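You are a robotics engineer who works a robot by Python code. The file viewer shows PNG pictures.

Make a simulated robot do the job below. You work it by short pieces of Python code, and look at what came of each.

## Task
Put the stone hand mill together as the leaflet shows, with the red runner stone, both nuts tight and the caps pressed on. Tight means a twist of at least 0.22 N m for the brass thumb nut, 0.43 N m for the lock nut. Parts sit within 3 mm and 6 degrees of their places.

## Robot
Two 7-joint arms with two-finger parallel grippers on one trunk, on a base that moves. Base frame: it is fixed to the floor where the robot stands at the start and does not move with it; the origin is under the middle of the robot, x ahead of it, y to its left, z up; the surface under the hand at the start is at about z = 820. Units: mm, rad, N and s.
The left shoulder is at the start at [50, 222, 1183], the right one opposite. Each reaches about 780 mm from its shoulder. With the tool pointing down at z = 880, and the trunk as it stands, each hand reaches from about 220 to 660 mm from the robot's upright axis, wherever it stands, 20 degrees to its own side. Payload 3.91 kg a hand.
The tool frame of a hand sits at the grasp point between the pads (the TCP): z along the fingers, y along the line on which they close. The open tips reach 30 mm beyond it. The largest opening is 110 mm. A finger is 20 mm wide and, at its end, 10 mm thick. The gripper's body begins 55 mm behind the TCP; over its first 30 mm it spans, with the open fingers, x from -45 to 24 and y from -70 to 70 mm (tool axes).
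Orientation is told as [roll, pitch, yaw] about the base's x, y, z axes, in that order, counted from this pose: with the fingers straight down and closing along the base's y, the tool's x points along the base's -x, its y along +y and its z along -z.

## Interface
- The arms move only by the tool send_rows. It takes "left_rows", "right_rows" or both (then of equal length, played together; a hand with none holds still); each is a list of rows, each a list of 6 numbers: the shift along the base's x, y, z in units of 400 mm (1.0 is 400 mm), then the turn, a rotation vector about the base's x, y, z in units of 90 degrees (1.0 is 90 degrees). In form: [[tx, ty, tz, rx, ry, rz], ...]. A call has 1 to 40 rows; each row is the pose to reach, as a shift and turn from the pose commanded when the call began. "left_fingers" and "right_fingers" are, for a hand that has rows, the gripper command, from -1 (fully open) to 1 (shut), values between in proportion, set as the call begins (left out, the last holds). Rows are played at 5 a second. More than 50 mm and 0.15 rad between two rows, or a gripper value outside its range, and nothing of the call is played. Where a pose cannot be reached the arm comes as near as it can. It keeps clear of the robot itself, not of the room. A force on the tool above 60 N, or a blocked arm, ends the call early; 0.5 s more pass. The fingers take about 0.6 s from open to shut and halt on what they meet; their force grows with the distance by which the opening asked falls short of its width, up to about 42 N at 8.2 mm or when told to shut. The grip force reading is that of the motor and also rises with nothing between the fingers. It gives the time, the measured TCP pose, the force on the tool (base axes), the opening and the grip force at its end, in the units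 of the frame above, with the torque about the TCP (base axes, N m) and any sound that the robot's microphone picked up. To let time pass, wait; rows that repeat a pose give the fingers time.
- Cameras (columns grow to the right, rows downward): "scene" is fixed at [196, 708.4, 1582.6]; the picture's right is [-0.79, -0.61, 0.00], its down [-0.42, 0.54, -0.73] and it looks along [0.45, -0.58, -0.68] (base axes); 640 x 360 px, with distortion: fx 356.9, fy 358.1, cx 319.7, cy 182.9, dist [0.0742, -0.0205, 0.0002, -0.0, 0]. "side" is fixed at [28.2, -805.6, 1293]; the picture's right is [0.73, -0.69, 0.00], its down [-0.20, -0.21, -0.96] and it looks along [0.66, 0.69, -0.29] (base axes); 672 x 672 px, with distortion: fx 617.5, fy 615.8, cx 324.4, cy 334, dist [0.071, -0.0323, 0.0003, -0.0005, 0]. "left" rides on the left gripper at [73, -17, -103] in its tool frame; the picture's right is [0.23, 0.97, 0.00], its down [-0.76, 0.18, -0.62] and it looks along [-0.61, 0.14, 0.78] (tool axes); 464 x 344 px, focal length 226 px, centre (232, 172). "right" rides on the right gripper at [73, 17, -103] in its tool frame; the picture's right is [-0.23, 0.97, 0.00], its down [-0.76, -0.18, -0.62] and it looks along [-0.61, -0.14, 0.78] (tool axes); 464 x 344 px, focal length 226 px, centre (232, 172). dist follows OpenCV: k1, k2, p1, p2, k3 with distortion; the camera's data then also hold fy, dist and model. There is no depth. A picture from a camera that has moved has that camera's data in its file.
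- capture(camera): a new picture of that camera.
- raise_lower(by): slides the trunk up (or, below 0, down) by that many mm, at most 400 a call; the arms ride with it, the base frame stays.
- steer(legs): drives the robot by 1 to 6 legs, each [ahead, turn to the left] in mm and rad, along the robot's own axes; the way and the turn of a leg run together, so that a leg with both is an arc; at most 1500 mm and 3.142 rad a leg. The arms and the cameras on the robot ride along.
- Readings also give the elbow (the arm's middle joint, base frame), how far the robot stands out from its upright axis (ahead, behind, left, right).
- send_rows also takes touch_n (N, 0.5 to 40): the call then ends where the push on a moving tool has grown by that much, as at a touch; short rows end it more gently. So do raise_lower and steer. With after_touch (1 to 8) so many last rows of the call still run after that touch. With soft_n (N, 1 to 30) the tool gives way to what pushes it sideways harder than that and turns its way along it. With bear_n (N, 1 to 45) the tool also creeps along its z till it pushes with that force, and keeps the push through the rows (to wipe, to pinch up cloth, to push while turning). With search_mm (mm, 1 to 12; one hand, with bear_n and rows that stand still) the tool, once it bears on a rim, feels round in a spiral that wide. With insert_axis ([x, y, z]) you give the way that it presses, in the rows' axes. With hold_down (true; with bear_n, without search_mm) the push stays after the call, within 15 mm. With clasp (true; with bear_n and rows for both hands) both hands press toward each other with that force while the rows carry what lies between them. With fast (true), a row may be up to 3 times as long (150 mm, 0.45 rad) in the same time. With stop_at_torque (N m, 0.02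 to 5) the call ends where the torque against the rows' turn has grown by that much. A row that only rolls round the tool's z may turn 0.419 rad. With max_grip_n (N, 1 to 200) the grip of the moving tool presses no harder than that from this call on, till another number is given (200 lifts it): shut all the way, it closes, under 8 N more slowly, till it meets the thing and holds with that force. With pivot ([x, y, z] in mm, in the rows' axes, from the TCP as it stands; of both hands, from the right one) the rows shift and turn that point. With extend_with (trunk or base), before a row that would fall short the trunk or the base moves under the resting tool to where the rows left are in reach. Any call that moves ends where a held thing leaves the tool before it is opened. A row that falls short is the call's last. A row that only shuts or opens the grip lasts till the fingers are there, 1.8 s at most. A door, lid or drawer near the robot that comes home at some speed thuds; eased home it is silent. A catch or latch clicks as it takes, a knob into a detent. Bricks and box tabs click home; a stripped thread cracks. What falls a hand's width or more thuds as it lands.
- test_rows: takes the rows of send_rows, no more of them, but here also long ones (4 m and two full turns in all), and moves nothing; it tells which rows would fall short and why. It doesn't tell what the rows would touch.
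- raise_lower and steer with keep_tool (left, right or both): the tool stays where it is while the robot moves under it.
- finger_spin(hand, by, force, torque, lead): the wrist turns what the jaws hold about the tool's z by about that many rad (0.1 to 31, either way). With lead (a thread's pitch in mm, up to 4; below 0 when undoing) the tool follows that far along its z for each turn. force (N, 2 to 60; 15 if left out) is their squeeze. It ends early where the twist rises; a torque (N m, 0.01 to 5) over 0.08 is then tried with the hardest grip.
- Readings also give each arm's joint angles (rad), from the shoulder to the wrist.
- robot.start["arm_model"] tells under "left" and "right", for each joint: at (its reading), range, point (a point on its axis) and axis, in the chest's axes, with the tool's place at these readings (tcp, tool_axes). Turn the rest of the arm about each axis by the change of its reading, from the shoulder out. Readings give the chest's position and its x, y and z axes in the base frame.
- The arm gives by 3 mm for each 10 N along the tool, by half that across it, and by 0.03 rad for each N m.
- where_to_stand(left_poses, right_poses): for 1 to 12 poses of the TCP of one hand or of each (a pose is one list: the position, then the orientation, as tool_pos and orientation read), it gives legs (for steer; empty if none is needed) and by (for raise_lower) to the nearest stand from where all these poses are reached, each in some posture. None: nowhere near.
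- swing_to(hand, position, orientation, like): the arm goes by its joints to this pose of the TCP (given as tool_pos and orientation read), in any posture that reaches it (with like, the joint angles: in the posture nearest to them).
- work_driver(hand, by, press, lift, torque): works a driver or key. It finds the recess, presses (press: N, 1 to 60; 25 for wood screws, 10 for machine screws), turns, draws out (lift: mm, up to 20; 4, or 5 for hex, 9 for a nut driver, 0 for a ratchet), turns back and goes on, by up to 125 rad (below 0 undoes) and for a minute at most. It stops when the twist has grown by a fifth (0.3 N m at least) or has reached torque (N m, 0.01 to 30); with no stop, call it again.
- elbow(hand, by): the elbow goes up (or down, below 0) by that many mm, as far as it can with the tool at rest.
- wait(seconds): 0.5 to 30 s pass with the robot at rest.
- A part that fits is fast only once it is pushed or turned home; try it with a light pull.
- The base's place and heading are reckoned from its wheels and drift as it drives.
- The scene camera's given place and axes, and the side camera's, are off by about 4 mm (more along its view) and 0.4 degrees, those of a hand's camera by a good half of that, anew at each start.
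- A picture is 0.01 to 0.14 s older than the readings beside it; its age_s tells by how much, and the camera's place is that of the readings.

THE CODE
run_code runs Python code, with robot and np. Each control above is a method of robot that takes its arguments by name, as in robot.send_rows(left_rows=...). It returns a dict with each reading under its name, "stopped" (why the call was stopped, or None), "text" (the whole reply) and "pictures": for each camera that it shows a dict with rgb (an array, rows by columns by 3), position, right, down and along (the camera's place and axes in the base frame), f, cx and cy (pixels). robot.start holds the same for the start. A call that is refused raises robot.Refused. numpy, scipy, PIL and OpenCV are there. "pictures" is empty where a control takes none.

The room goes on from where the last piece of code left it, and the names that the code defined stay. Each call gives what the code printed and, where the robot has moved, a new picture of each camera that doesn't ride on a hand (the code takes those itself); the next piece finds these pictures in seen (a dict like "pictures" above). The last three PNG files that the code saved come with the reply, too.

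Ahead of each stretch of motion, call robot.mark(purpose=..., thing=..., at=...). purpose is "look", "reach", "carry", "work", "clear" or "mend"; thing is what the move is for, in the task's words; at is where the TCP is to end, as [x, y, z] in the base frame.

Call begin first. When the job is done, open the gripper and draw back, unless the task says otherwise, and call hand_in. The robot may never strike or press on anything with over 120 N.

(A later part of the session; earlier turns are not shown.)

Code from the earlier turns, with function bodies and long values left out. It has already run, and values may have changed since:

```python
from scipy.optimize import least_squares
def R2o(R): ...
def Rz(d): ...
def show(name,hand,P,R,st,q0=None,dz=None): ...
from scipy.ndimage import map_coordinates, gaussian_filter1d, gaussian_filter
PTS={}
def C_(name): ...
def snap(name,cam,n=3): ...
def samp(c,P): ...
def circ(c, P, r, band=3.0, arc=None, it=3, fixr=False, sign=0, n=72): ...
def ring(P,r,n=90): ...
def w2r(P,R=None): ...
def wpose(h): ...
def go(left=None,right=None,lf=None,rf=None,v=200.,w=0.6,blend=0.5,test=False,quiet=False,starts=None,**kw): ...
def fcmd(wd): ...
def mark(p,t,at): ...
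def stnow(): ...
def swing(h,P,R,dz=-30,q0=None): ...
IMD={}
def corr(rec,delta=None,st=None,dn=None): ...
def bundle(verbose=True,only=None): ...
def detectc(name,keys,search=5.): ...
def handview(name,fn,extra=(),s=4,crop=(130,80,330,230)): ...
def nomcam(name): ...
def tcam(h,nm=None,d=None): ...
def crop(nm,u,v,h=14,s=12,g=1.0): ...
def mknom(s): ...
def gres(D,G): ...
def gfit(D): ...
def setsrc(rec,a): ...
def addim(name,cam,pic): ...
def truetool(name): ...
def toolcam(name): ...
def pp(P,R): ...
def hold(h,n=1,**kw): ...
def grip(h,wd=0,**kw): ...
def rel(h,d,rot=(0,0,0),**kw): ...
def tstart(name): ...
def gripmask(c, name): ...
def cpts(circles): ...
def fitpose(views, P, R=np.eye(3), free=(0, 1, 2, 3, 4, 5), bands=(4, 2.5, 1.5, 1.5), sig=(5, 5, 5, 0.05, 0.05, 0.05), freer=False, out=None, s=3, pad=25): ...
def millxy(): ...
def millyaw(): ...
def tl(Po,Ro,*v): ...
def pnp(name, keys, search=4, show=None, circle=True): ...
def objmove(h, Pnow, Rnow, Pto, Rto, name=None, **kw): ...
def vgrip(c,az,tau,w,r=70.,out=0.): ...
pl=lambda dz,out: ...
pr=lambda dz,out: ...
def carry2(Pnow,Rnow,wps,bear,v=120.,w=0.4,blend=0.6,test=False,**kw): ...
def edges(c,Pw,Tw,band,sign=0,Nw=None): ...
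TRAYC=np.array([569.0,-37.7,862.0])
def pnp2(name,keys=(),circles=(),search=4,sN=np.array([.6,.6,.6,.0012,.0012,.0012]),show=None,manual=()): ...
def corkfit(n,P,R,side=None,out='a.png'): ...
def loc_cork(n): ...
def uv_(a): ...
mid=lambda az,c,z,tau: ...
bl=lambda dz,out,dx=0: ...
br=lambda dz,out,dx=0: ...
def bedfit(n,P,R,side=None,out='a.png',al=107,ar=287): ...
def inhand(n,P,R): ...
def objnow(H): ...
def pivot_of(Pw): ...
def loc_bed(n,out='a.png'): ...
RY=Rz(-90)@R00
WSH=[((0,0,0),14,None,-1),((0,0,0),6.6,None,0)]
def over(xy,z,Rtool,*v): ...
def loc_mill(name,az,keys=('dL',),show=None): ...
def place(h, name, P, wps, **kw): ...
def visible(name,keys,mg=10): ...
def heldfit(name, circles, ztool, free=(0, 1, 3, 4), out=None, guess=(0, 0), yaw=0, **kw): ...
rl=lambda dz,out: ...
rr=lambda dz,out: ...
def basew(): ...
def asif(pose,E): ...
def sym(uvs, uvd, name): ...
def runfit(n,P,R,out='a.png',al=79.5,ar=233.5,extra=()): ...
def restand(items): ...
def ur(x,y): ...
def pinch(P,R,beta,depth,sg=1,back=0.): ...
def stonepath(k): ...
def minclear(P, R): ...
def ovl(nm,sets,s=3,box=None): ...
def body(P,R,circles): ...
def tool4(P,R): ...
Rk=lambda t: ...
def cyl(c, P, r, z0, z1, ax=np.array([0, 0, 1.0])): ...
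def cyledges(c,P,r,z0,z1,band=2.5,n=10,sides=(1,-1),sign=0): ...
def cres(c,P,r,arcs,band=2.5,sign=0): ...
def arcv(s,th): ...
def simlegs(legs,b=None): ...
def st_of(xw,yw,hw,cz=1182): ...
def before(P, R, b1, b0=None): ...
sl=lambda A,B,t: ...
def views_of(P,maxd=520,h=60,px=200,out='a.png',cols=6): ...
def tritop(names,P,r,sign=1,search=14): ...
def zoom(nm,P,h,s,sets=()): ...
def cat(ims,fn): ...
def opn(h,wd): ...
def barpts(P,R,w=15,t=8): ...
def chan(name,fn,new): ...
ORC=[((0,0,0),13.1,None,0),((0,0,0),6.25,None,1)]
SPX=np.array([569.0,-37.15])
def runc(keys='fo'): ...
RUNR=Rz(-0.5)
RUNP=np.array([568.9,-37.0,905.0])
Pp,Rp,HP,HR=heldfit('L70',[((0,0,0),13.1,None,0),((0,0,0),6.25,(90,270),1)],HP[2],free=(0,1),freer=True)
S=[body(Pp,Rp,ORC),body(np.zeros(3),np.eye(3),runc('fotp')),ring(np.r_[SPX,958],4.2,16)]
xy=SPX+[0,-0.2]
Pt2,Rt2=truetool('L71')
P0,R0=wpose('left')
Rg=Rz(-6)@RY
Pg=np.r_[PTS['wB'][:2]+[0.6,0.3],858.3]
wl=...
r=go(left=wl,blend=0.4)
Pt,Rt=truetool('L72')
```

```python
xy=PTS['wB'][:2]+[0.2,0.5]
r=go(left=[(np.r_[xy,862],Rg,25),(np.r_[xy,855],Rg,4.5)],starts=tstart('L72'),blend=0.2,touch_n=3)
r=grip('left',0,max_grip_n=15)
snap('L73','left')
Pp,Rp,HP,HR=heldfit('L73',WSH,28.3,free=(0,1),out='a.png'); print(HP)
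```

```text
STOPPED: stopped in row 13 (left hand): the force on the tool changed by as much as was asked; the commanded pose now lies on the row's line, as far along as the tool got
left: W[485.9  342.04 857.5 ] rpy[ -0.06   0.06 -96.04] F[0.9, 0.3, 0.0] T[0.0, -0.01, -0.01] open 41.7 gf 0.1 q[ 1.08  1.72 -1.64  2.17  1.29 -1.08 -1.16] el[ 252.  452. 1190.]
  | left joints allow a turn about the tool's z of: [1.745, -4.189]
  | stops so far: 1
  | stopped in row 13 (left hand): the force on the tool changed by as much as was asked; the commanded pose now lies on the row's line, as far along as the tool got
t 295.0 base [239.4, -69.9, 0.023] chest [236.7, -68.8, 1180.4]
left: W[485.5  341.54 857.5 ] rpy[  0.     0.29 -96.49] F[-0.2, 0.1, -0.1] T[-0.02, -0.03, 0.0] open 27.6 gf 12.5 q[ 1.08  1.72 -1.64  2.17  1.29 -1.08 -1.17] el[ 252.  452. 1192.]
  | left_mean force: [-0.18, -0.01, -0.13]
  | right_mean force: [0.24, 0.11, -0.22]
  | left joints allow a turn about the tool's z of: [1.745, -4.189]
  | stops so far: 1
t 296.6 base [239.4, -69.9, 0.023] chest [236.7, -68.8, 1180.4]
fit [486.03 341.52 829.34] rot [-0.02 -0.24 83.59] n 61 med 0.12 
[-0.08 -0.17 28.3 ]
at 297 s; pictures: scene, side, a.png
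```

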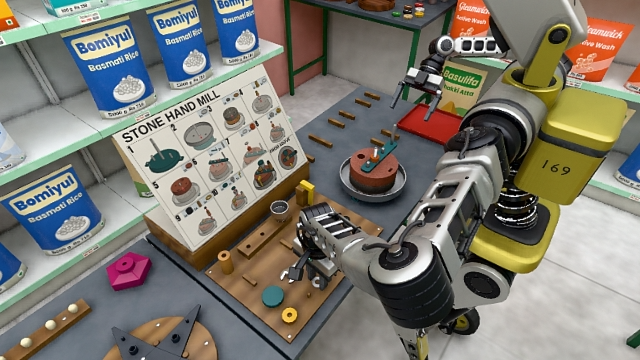

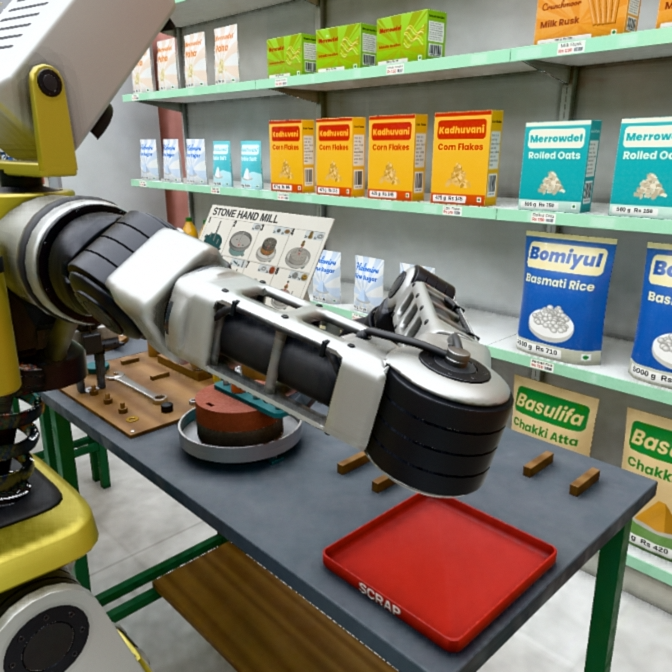

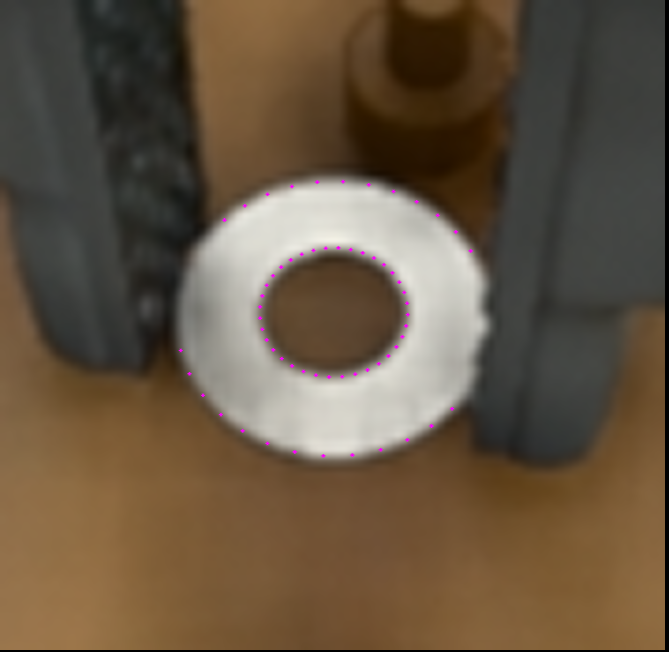

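```python
P0,R0=wpose('left'); HP=np.array([-0.1,0,28.3]); Rn=RY; tgt=over(SPX+[-0.5,-0.8],965,Rn,70)
mark('carry','steel washer',tgt[0])
r=go(left=[(P0+[0,0,30],R0,70),(P0+[3,-12,75],R0,180),((550,50,1000),Rn,230),(tgt[0]+[-1,8,8],Rn,200),tgt],blend=0.4)
snap('L74','left')
pnp2('L74',[],runc('fotp'),sN=np.array([1,1,1,.002,.002,.002]))
Pp,Rp,HP,HR=heldfit('L74',WSH,28.3,free=(0,1,3,4)); print(HP); Pt,Rt=truetool('L74'); print(Pt,np.degrees(R2o(Rt)))
S=[body(Pp,Rp,WSH),body(np.zeros(3),np.eye(3),runc('fotp')),ring(np.r_[SPX,958],4.2,16)]
cat([zoom('L74',Pp,110,3,S),zoom('L74',Pp,30,11,S)],'a.png')
```

```text
left: W[568.88 -39.34 993.2 ] rpy[ -0.06   0.06 -90.02] F[-0.3, -0.1, -0.3] T[0.0, 0.02, -0.03] open 27.4 gf 12.3 q[ 1.41  0.39 -1.4   2.03  1.48 -1.74  0.04] el[ 558.  257. 1135.]
  | left joints allow a turn about the tool's z of: [2.967, -2.967]
  | stops so far: 1
t 299.9 base [239.4, -69.9, 0.023] chest [237.6, -69.9, 1180.6]
pnp L74 [ 0.26  0.03 -1.19] [-0.2   0.13  0.07] res [] edge med 0.16 n 202
fit [569.07 -38.11 965.76] rot [ 0.27 -0.32 89.97] n 61 med 0.11 
[-0.1  -0.19 28.3 ]
[569.38 -38.13 994.06] [ -0.25   0.24 -90.03]
at 300 s; pictures: scene, side, a.png
```

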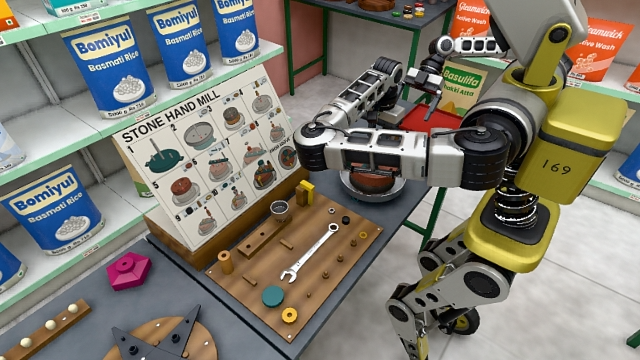

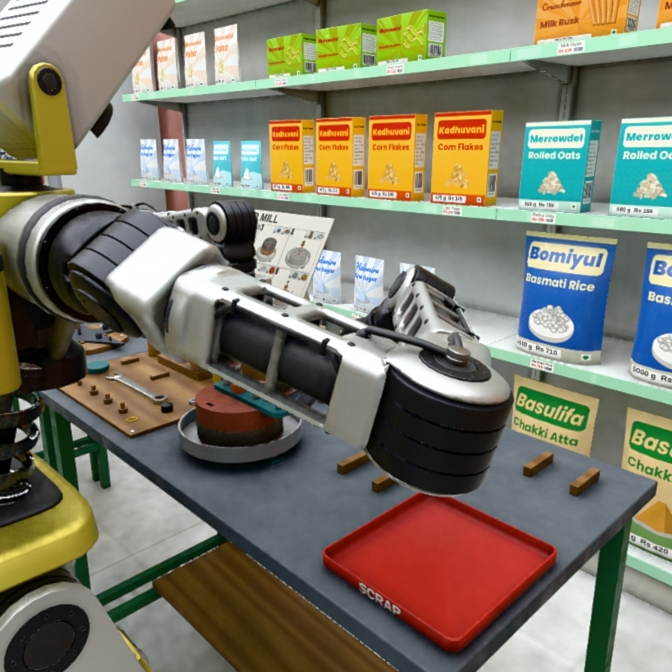

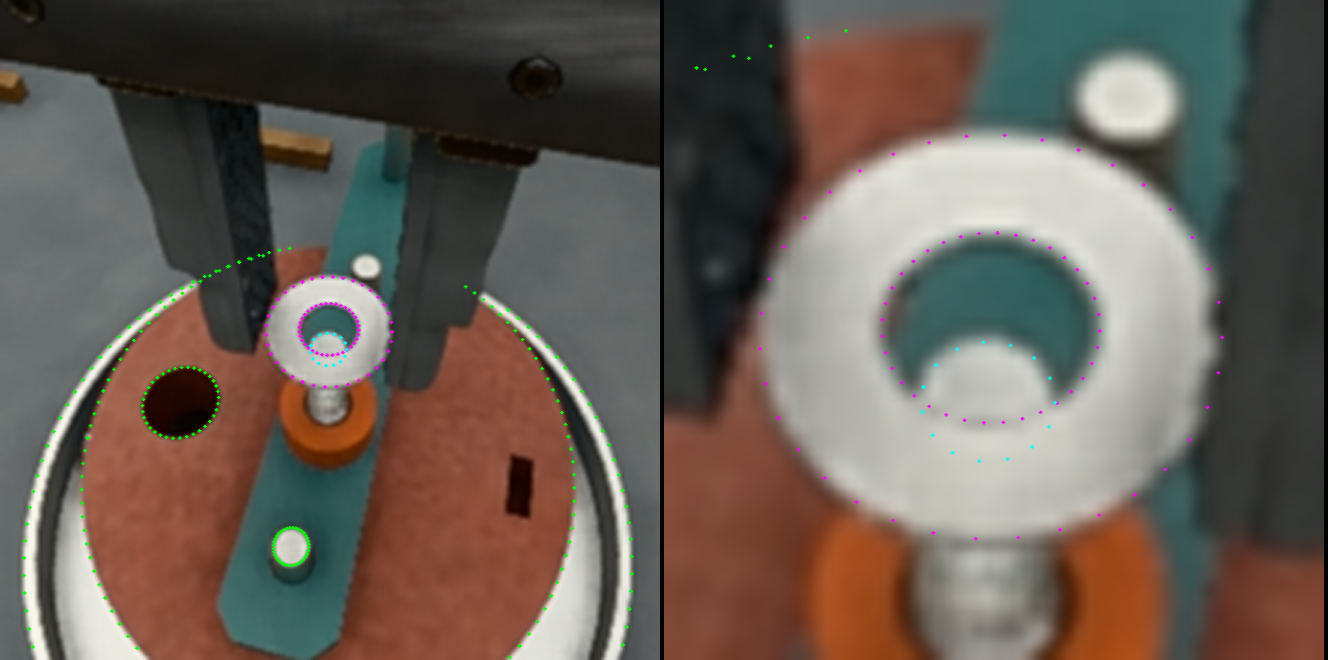

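```python
xy=SPX+[0,-0.3]
mark('carry','steel washer',np.r_[xy,957])
r=place('left','L74',Pp,[(np.r_[xy,962],12),(np.r_[xy,933],25),(np.r_[xy,928.2],7)],touch_n=4,blend=0.2)
snap('L75','left'); snap('R75','right'); IMD['R75']=IMD['R57'].copy()
pnp2('L75',[],runc('fotp'),sN=np.array([1,1,1,.002,.002,.002]))
Pp,Rp,HP,HR=heldfit('L75',WSH[:1],28.3,free=(0,1,3,4))
cat([zoom('L75',(569,-37,930),60,5.5,[ring(np.r_[SPX,958],4.2,16)]),zoom('R75',(569,-37,930),30,11)],'c.png')
```

```text
left: W[568.61 -37.14 956.8 ] rpy[ -0.    -0.11 -89.56] F[-0.5, -0.2, 2.4] T[-0.01, 0.06, -0.04] open 27.5 gf 12.6 q[ 1.34  0.4  -1.46  2.03  1.39 -1.68  0.03] el[ 553.  257. 1121.]
  | left joints allow a turn about the tool's z of: [2.967, -2.967]
  | stops so far: 1
t 302.7 base [239.4, -69.9, 0.023] chest [237.5, -69.9, 1180.7]
pnp L75 [-0.53  0.75 -0.71] [-0.18  0.15  0.06] res [] edge med 0.15 n 184
fit [568.69 -37.   928.94] rot [-0.23  0.4  90.44] n 23 med 0.05
at 303 s; pictures: scene, side, c.png
```

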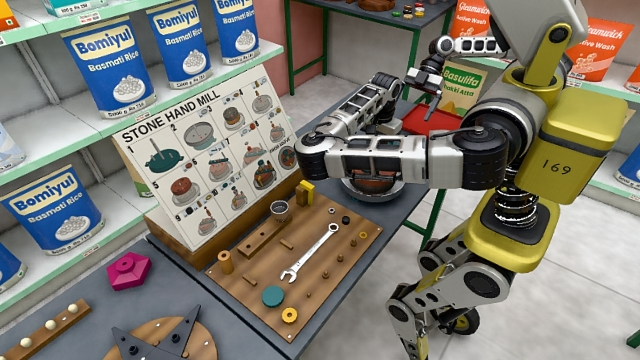

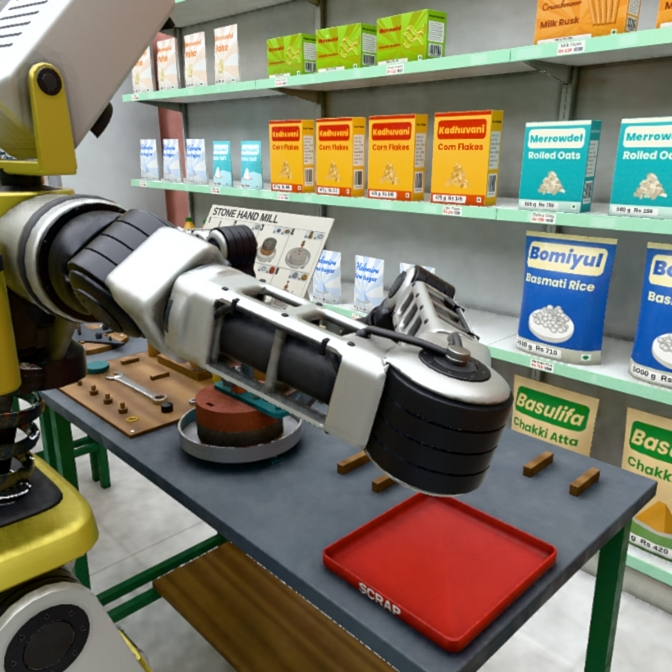

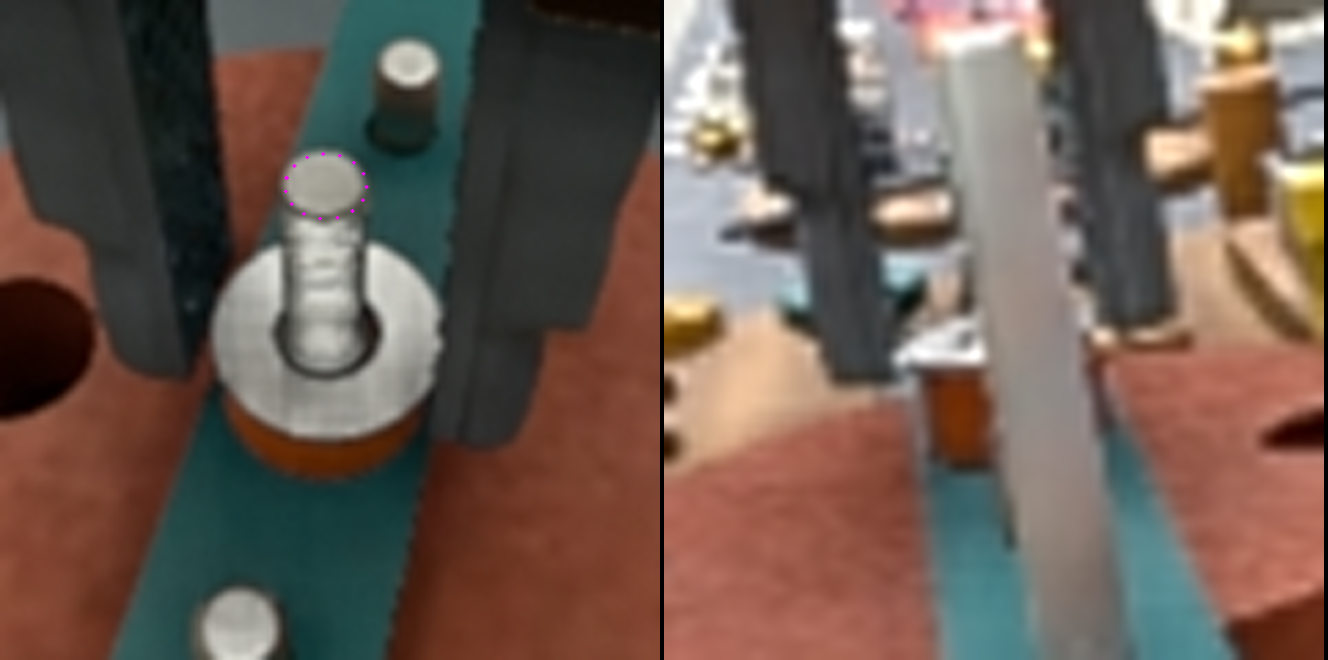

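```python
L=views_of(PTS['thumb'],h=35,px=300,cols=4,out='b.png',maxd=700)
snap('sc75','scene',8)
cat([zoom('sc75',PTS['thumb'],22,14,[ring(PTS['thumb'],17,24)]),zoom('R75',PTS['thumb'],14,20,[ring(PTS['thumb'],17,24)])],'a.png')
P0,R0=wpose('left'); Rg=Rz(20)@RY; Pg=np.r_[PTS['thumb'][:2],865]
wl=[(P0+[0,0,20],R0,110),(P0+[0,6,44],R0,150),((548,60,1000),Rz(5)@RY,230),(Pg+[4,-25,75],Rg,230),(Pg+[0,0,42],Rg,170),(Pg+[0,0,28],Rg,90)]
_=go(left=wl,blend=0.4,test=True)
p,r=w2r(Pg,Rg); show('t','left',p,r,stnow(),np.array([1.1,1.7,-1.6,2.2,1.3,-1.1,-1.1]),0)
```

```text
l0 [ 211.  267. 1306.] 565 True
l1 [ 380.  144. 1305.] 562 True
r47 [ 457. -142. 1071.] 633 True
R48 [ 457. -142. 1071.] 632 False
16 rows: every row is in reach
t           left   q=[ 1.43  1.84 -1.9   1.87  1.46 -1.12 -1.17] err=0.0 0.0 elbow=[ 216.  444. 1182.]
at 303 s; pictures: scene, side, b.png, a.png
```

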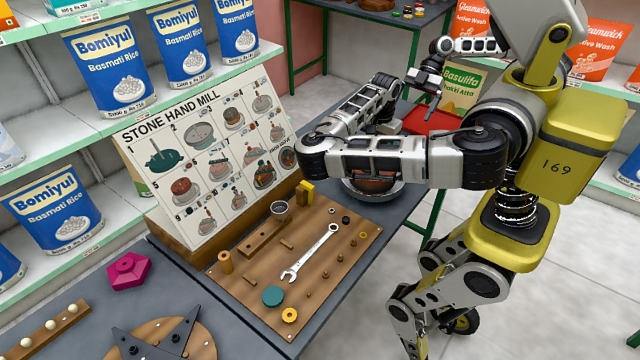

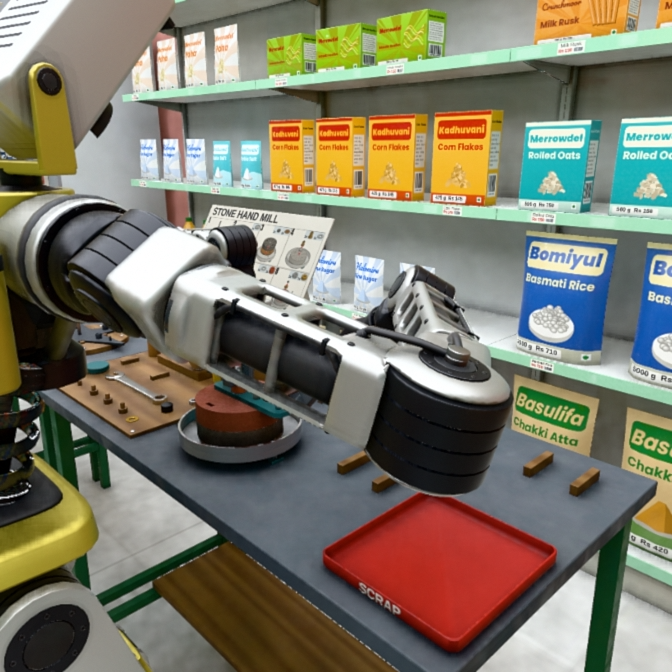

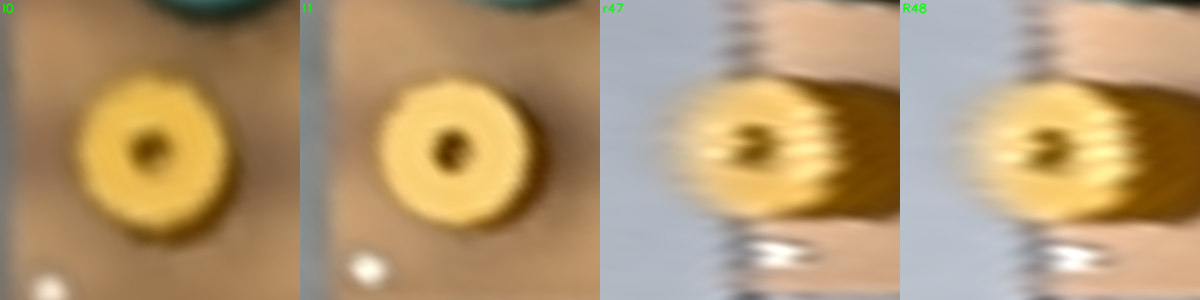

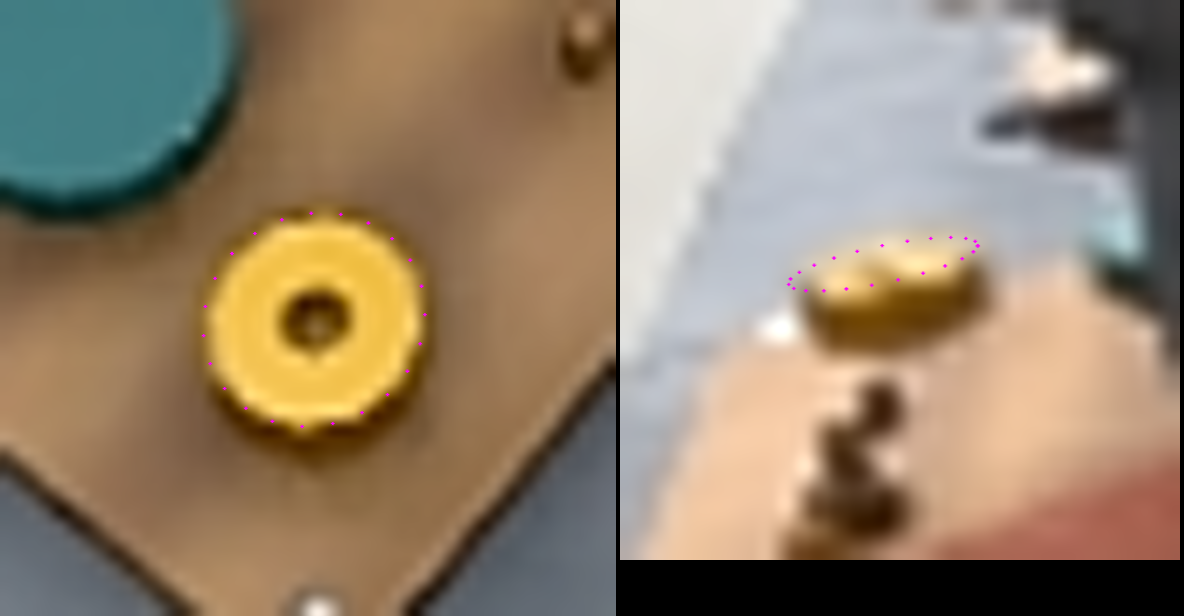

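```python
mark('clear','steel washer',P0+[0,0,45]); opn('left',50)
mark('reach','brass thumb nut',Pg)
r=go(left=wl,blend=0.4)
snap('L76','left'); snap('R76','right'); IMD['R76']=IMD['R57'].copy()
print(visible('L76',['s2','thumb','s1']))
ims=pnp2('L76',['s2'] if 's2' in visible('L76',['s2'],4) else [],[(PTS['thumb'],17,None,0)],sN=np.array([1,1,.7,.002,.002,.002]))
Pt,Rt=truetool('L76'); print(Pt,'in tool',Rt.T@(PTS['thumb']-Pt),np.degrees(R2o(Rt)))
print(circ(C_('L76'),PTS['thumb'],17,2,sign=0),circ(C_('L76'),PTS['thumb'],5,2,sign=1))
_=handview('L76','a.png',[(ring(PTS['thumb'],17,24),(0,255,0)),(ring(np.r_[PTS['thumb'][:2],828],17,24),(0,255,255))],crop=(110,0,350,230))
cat([zoom('R76',PTS['thumb'],24,14,[ring(PTS['thumb'],17,24)]),zoom('L76',PTS['thumb'],34,10)],'c.png')
```

```text
open 50.2 [-0.5, 0.5, -0.5] None
left: W[480.62 447.94 893.5 ] rpy[ -0.17  -0.17 -70.37] F[-0.7, -0.6, 0.0] T[0.01, 0.0, 0.05] open 50.2 gf 0.1 q[ 1.18  1.86 -1.62  1.9   1.54 -1.13 -1.18] el[ 215.  446. 1204.]
  | left joints allow a turn about the tool's z of: [1.745, -4.189]
  | stops so far: 1
t 306.9 base [239.4, -69.9, 0.023] chest [236.4, -69.2, 1183.2]
['s2', 'thumb']
pnp L76 [ 0.31 -0.06 -2.72] [ 0.01 -0.01 -0.  ] res [0.11] edge med 0.51 n 36
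[480.53 449.23 895.55] in tool [-0.98 -0.8  52.39] [ -0.12  -0.14 -70.31]
(array([480.08, 447.81, 843.17]), np.float64(16.540544216656517), 0.1451560021202294) (array([480.11, 447.81, 843.17]), np.float64(5.322772234862697), 0.07764886896166612)
at 307 s; pictures: scene, side, a.png, c.png
```

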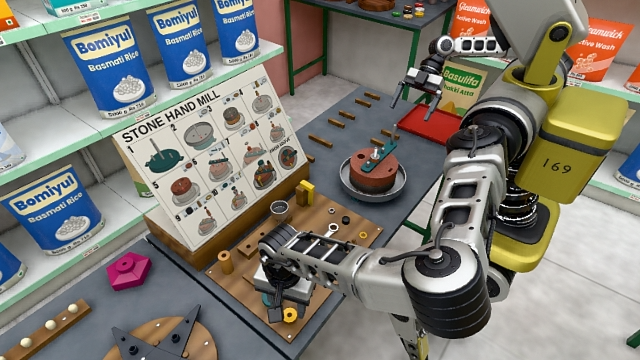

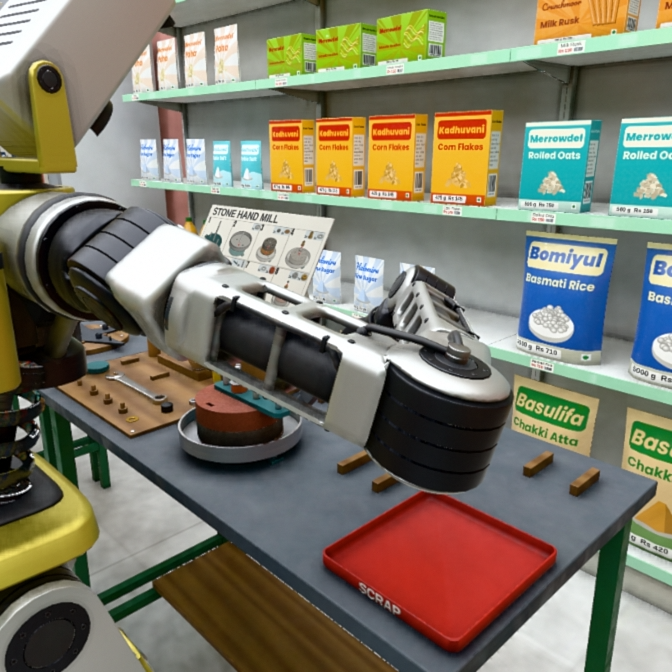

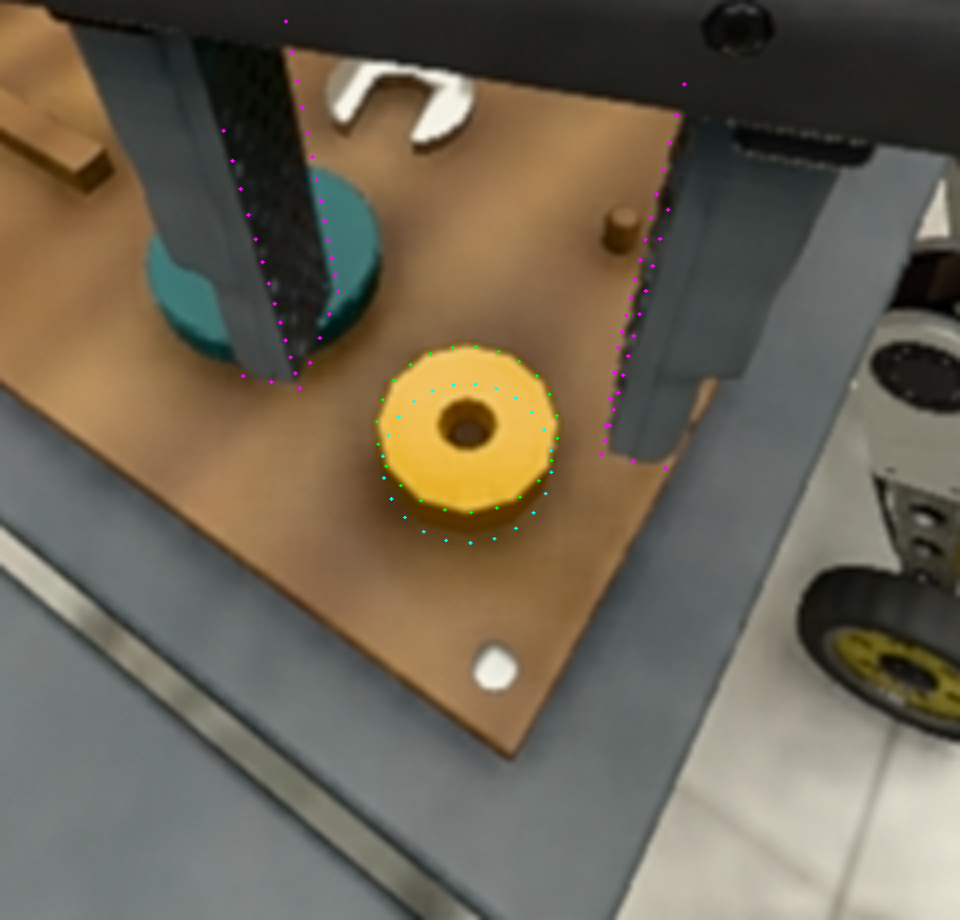

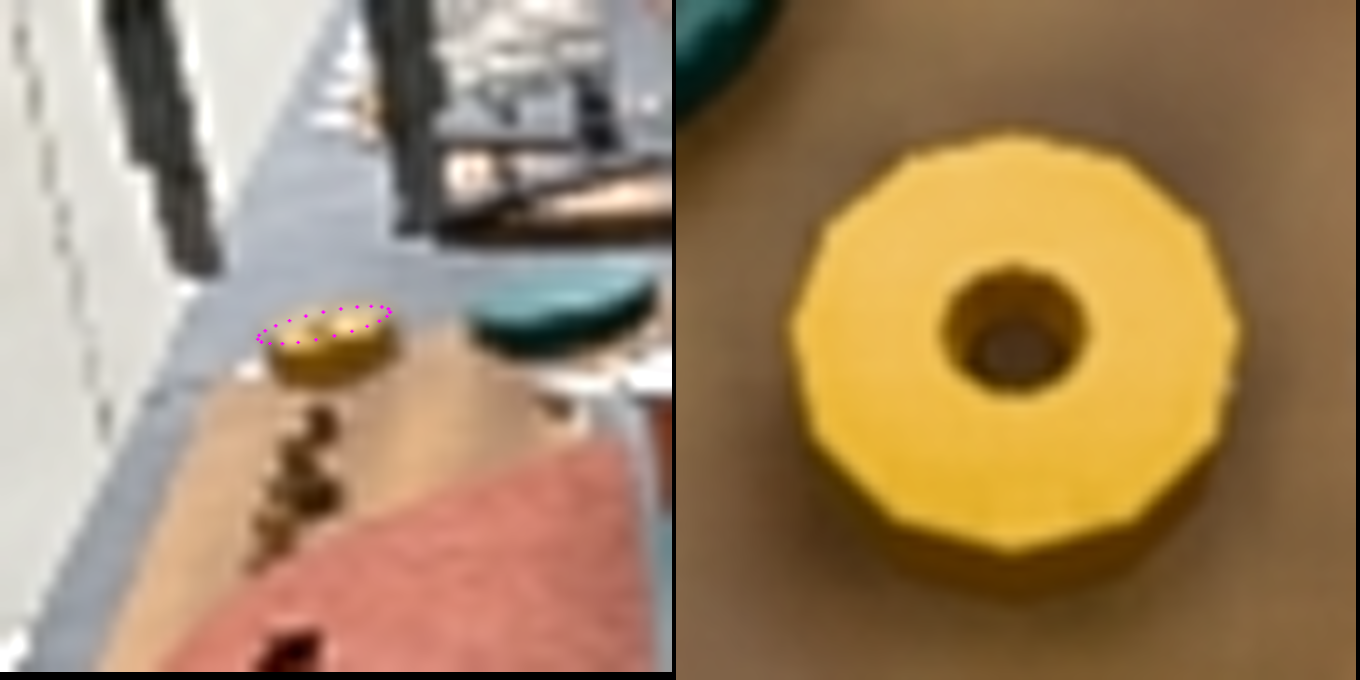

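```python
def polyfit(c,P,af,n,band=2.5,arcs=None,sign=0):
    # regular polygon in the level plane through P: returns centre, half across flats, direction of a flat's normal (deg)
    th=np.radians(np.arange(0,360,2.5))
    if arcs: th=np.array([t for t in th if any((np.degrees(t)-a)%360<=(b-a) for a,b in arcs)])
    D=np.c_[np.cos(th),np.sin(th),0*th]; rs=af*(1+0.5*(1/np.cos(np.pi/n)-1))+np.linspace(-band,band,61)
    S=samp(c,P+D[:,None]*rs[None,:,None]); G=np.gradient(gaussian_filter1d(S,1.5,axis=1),axis=1)
    g=np.linalg.norm(G,axis=-1) if sign==0 else np.maximum(sign*G.sum(-1),0)
    E=(P+D*rs[g.argmax(1)][:,None])[:,:2]; best=None
    def f(x):
        a=x[3]+np.arange(n)*2*np.pi/n; return ((E-x[:2])@np.array([np.cos(a),np.sin(a)])).max(1)-x[2]
    for a0 in np.linspace(0,2*np.pi/n,6,endpoint=False):
        s=least_squares(f,[P[0],P[1],af,a0],loss='cauchy',f_scale=0.2)
        if best is None or s.cost<best.cost: best=s
    x=best.x; return np.array([x[0],x[1],P[2]]),x[2],np.degrees(x[3])%(360/n),np.median(np.abs(best.fun))
def polypts(P,af,n,a,R=np.eye(3)):
    v=[af/np.cos(np.pi/n)*uv_(a+180/n+360/n*k) for k in range(n+1)]
    return P+np.array([v[k]+(v[k+1]-v[k])*t for k in range(n) for t in(0,.25,.5,.75)])@R.T
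IMD.pop('L76'); pnp2('L76',['s2'],[(PTS['thumb'],16.3,None,0)],sN=np.array([1,1,.7,.002,.002,.002]))
Pn,af,an,e=polyfit(C_('L76'),PTS['thumb'],16,12,sign=-1); print(Pn,af,an,e)
Pt,Rt=truetool('L76'); print(Pt)
cat([zoom('L76',PTS['thumb'],34,10,[polypts(Pn,af,12,an),polypts(Pn-[0,0,10],af,12,an)]),zoom('R76',PTS['thumb'],12,28,[polypts(Pn,af,12,an),polypts(Pn-[0,0,10],af,12,an)])],'c.png')
```

```text
pnp L76 [ 0.29 -0.49 -0.86] [-0.04 -0.01 -0.  ] res [0.34] edge med 0.18 n 36
[479.94 447.96 843.17] 16.167754312238003 17.742118736536476 0.07984990489542731
[480.91 448.59 893.76]
at 307 s; pictures: c.png
```

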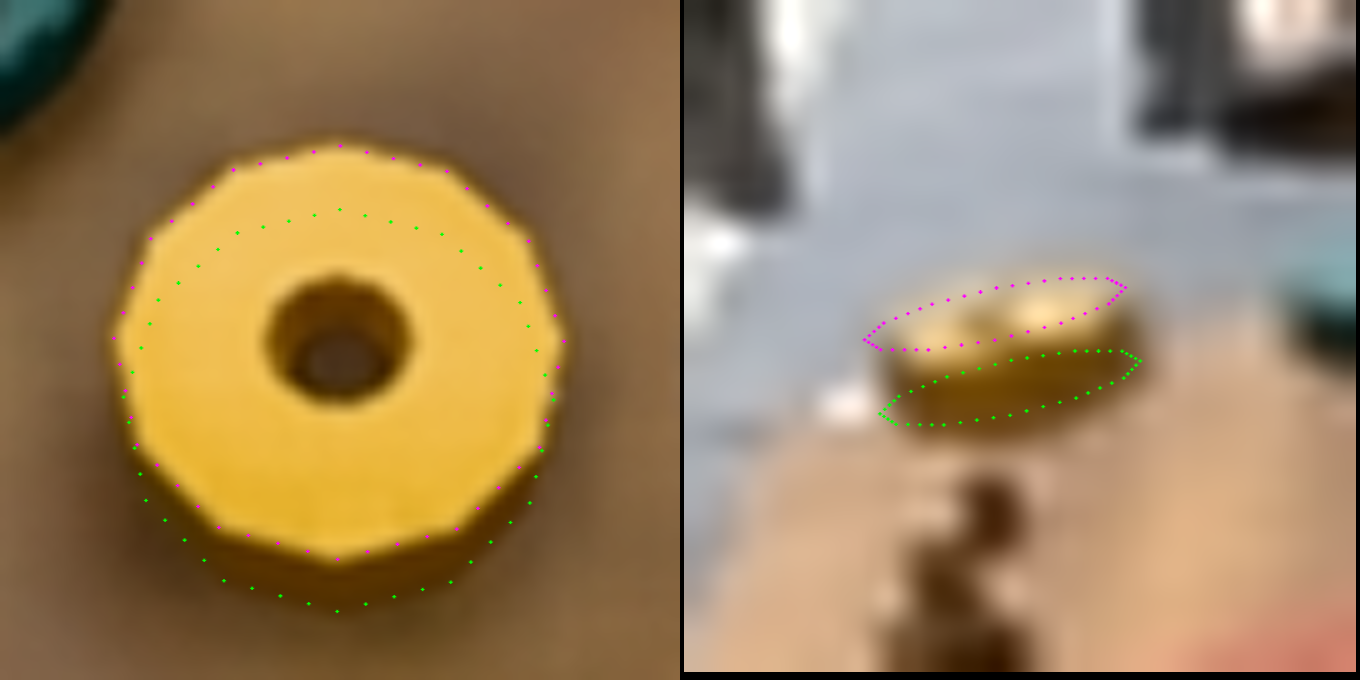

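```python
Rg=Rz(an)@RY; Pg=np.r_[Pn[:2],865.7]
r=go(left=[(Pg,Rg,55)],starts=tstart('L76'),blend=0.3)
snap('L77','left'); pnp2('L77',['s2'],[(Pn,16.3,None,0)],sN=np.array([1,1,.7,.002,.002,.002]))
Pt,Rt=truetool('L77'); d=Rt.T@(Pn-Pt); print('in tool',d,np.degrees(R2o(Rt)))
if abs(d[0])<1.5 and abs(d[1])<1.5:
    r=grip('left',0,max_grip_n=22)
    if 29<r['left_opening']<34:
        P0,R0=wpose('left'); HP=np.array([d[0],0,d[2]]); Rn=RY; tgt=over(SPX,973,Rn,70)
        mark('carry','brass thumb nut',tgt[0])
        r=go(left=[(P0+[0,0,20],R0,50),(P0+[3,-12,72],R0,180),((550,60,1002),Rn,230),(tgt[0]+[-1,8,8],Rn,200),tgt],blend=0.4)
        snap('L78','left')
        pnp2('L78',[],runc('fotp'),sN=np.array([1,1,1,.002,.002,.002]))
        TNC=[((0,0,0),16.35,None,0),((0,0,0),5.3,None,1)]
        Pp,Rp,HP,HR=heldfit('L78',TNC,d[2],free=(0,1),freer=True); print(HP); Pt,Rt=truetool('L78'); print(Pt,np.degrees(R2o(Rt)))
        S=[body(Pp,Rp,TNC),body(np.zeros(3),np.eye(3),runc('fotp')),ring(np.r_[SPX,958],4.2,16)]
        cat([zoom('L78',Pp,110,3,S),zoom('L78',Pp,36,9,S)],'a.png')
```

```text
left: W[479.72 447.86 866.1 ] rpy[ -0.17  -0.06 -71.86] F[0.8, 0.3, 0.2] T[0.01, -0.04, -0.01] open 50.2 gf 0.1 q[ 1.14  1.81 -1.68  1.87  1.52 -1.04 -1.2 ] el[ 229.  449. 1204.]
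  | left joints allow a turn about the tool's z of: [1.745, -4.189]
  | stops so far: 1
t 308.2 base [239.4, -69.9, 0.023] chest [236.4, -69.2, 1183.2]
pnp L77 [ 0.76 -0.04 -0.32] [-0.01 -0.01 -0.03] res [0.15] edge med 0.15 n 36
in tool [ 0.25 -0.6  22.75] [ -0.14  -0.07 -71.85]
left: W[479.51 447.56 866.1 ] rpy[  0.23   0.11 -72.26] F[0.0, 0.1, -0.5] T[-0.01, -0.01, -0.01] open 32.5 gf 20.9 q[ 1.14  1.82 -1.68  1.88  1.5  -1.03 -1.2 ] el[ 226.  450. 1205.]
  | left_mean force: [-0.14, -0.14, -0.03]
  | right_mean force: [0.05, -0.22, -0.18]
  | left joints allow a turn about the tool's z of: [1.745, -4.189]
  | stops so far: 1
t 309.4 base [239.4, -69.9, 0.023] chest [236.4, -69.2, 1183.2]
left: W[569.81 -37.66 996.5 ] rpy[ -0.11   0.   -89.96] F[0.5, 0.2, -1.0] T[-0.04, -0.04, 0.03] open 32.4 gf 20.7 q[ 1.42  0.39 -1.4   2.03  1.5  -1.74  0.04] el[ 561.  256. 1136.]
  | left joints allow a turn about the tool's z of: [2.967, -2.967]
  | stops so far: 1
t 313.3 base [239.4, -69.9, 0.023] chest [237.2, -68.4, 1179.2]
pnp L78 [-0.03 -0.71 -0.78] [-0.24  0.14  0.09] res [] edge med 0.17 n 198
fit [568.94 -36.29 973.58] rot [ 0.33 -0.19 90.05] n 61 med 0.14 radii [16.31  5.32]
[ 0.22 -0.19 22.75]
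[569.26 -36.59 996.33] [ -0.33   0.19 -89.95]
at 313 s; pictures: scene, side, a.png
```

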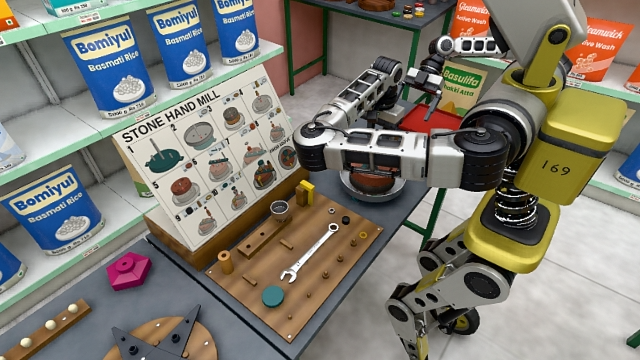

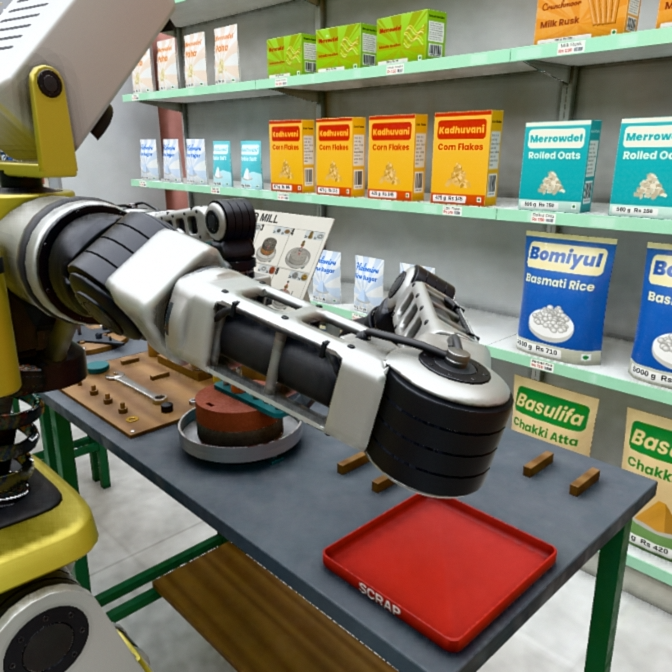

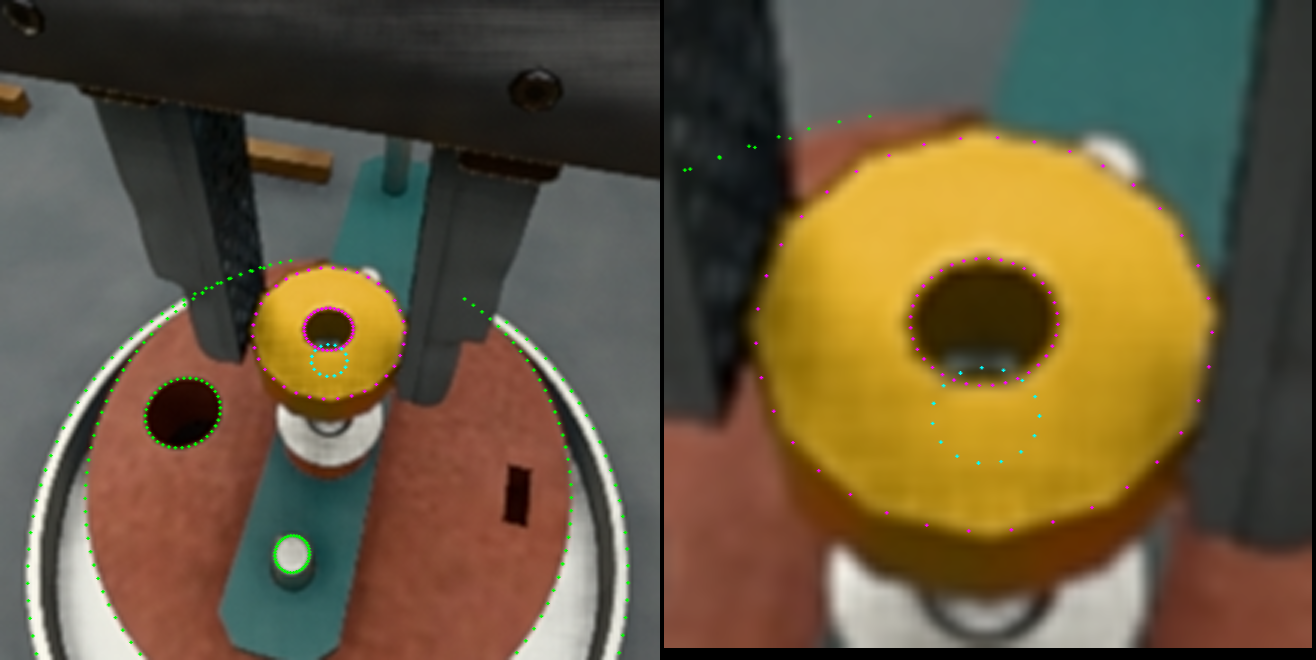

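```python
xy=SPX+[0,-0.25]; HP=np.array([0.22,-0.1,22.75])
mark('carry','brass thumb nut',over(xy,966,RY)[0])
r=go(left=[over(xy,970.5,RY,7),over(xy,955,RY,7)],starts=tstart('L78'),touch_n=4,blend=0.2)
snap('L79','left'); snap('R79','right'); IMD['R79']=IMD['R57'].copy()
pnp2('L79',[],runc('fotp'),sN=np.array([1,1,1,.002,.002,.002]))
Pp,Rp,HP2,HR=heldfit('L79',TNC,22.75,free=(0,1,3,4),freer=True); print(HP2); Pt,Rt=truetool('L79'); print(Pt,np.degrees(R2o(Rt)))
S=[body(Pp,Rp,TNC),ring(np.r_[SPX,958],4.2,16)]
cat([zoom('L79',Pp,36,9,S),zoom('R79',Pp,30,11)],'a.png')
```

```text
left: W[570.01 -37.36 976.4 ] rpy[  0.23  -0.4  -89.91] F[0.3, 0.2, -1.1] T[-0.01, 0.0, -0.02] open 32.4 gf 20.8 q[ 1.38  0.4  -1.42  2.04  1.44 -1.7   0.04] el[ 556.  257. 1130.]
  | left joints allow a turn about the tool's z of: [2.967, -2.967]
  | stops so far: 1
t 316.6 base [239.4, -69.9, 0.023] chest [237.1, -68.4, 1179.2]
pnp L79 [-0.92  0.43 -1.04] [-0.13  0.18  0.09] res [] edge med 0.16 n 193
fit [569.11 -37.37 954.51] rot [-0.38  4.11 90.05] n 53 med 0.13 radii [15.97  5.7 ]
[ 0.23 -0.24 22.75]
[569.36 -37.49 977.26] [ -0.01  -0.3  -89.93]
at 317 s; pictures: scene, side, a.png
```

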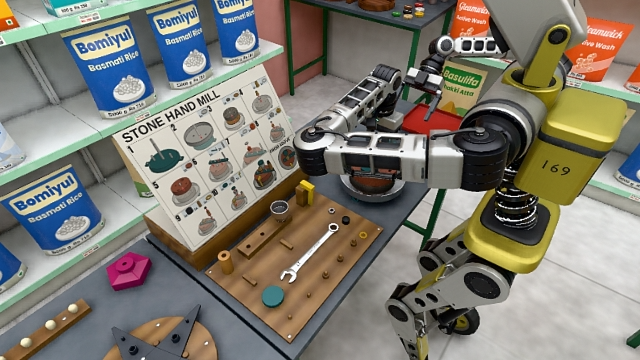

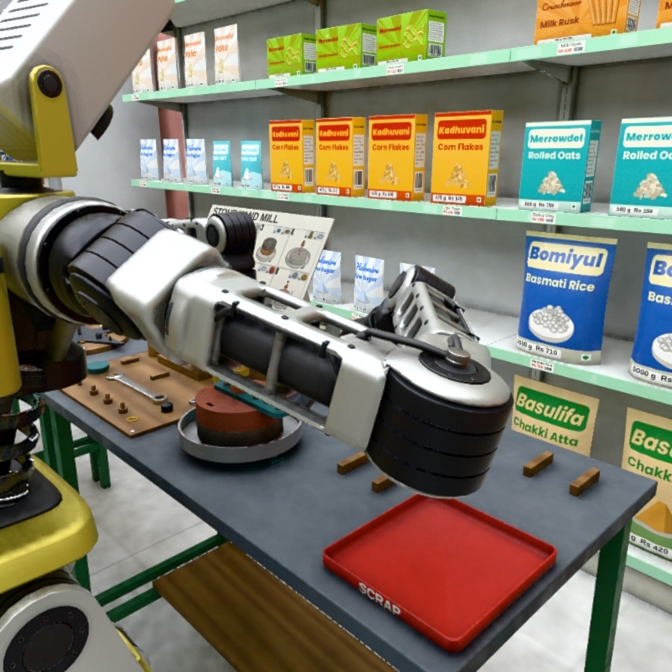

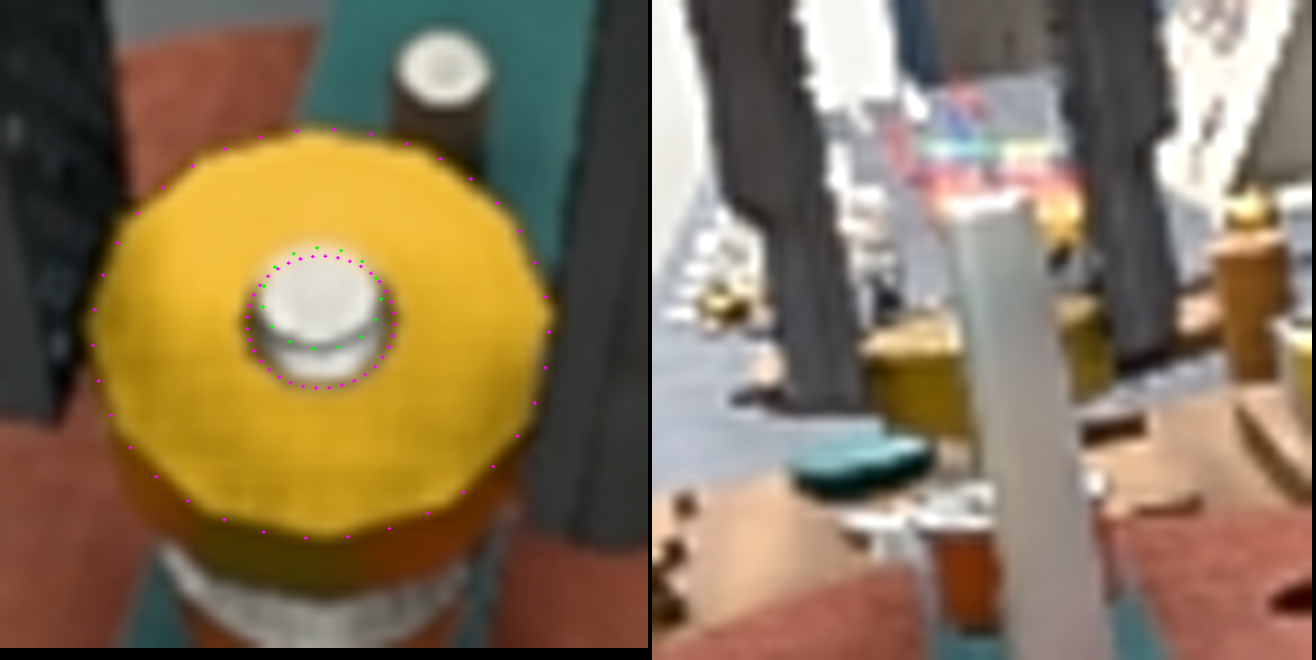

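```python
r=go(left=[over(xy,936,RY,8)],starts=tstart('L79'),touch_n=4,blend=0.2)
snap('L80','left'); snap('R80','right'); IMD['R80']=IMD['R57'].copy()
pnp2('L80',[],runc('fotp'),sN=np.array([1,1,1,.002,.002,.002]))
Pp,Rp,HP2,HR=heldfit('L80',TNC[:1],22.75,free=(0,1),freer=True); print(HP2); Pt,Rt=truetool('L80'); print(Pt,np.degrees(R2o(Rt)))
S=[body(Pp,Rp,TNC),ring(np.r_[SPX,958],4.2,16)]
cat([zoom('L80',Pp,36,9,S),zoom('R80',Pp,30,11)],'a.png')
```

```text
STOPPED: stopped in row 6 (left hand): the force on the tool changed by as much as was asked; the commanded pose now lies on the row's line, as far along as the tool got
left: W[569.11 -37.35 972.2 ] rpy[  0.11  -0.23 -89.96] F[0.2, -0.3, -0.3] T[0.04, -0.03, -0.01] open 32.4 gf 20.3 q[ 1.37  0.4  -1.43  2.03  1.43 -1.7   0.03] el[ 555.  256. 1126.]
  | left joints allow a turn about the tool's z of: [2.967, -2.967]
  | stops so far: 1
  | stopped in row 6 (left hand): the force on the tool changed by as much as was asked; the commanded pose now lies on the row's line, as far along as the tool got
t 318.3 base [239.4, -69.9, 0.023] chest [237.1, -68.4, 1179.2]
pnp L80 [-0.27  0.1  -0.96] [-0.18  0.12  0.07] res [] edge med 0.15 n 190
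fit [568.96 -37.   949.84] rot [ 0.07  0.21 90.09] n 26 med 0.17 radii [16.3]
[ 0.19 -0.34 22.75]
[569.33 -37.11 972.59] [ -0.07  -0.21 -89.91]
at 318 s; pictures: scene, side, a.png
```

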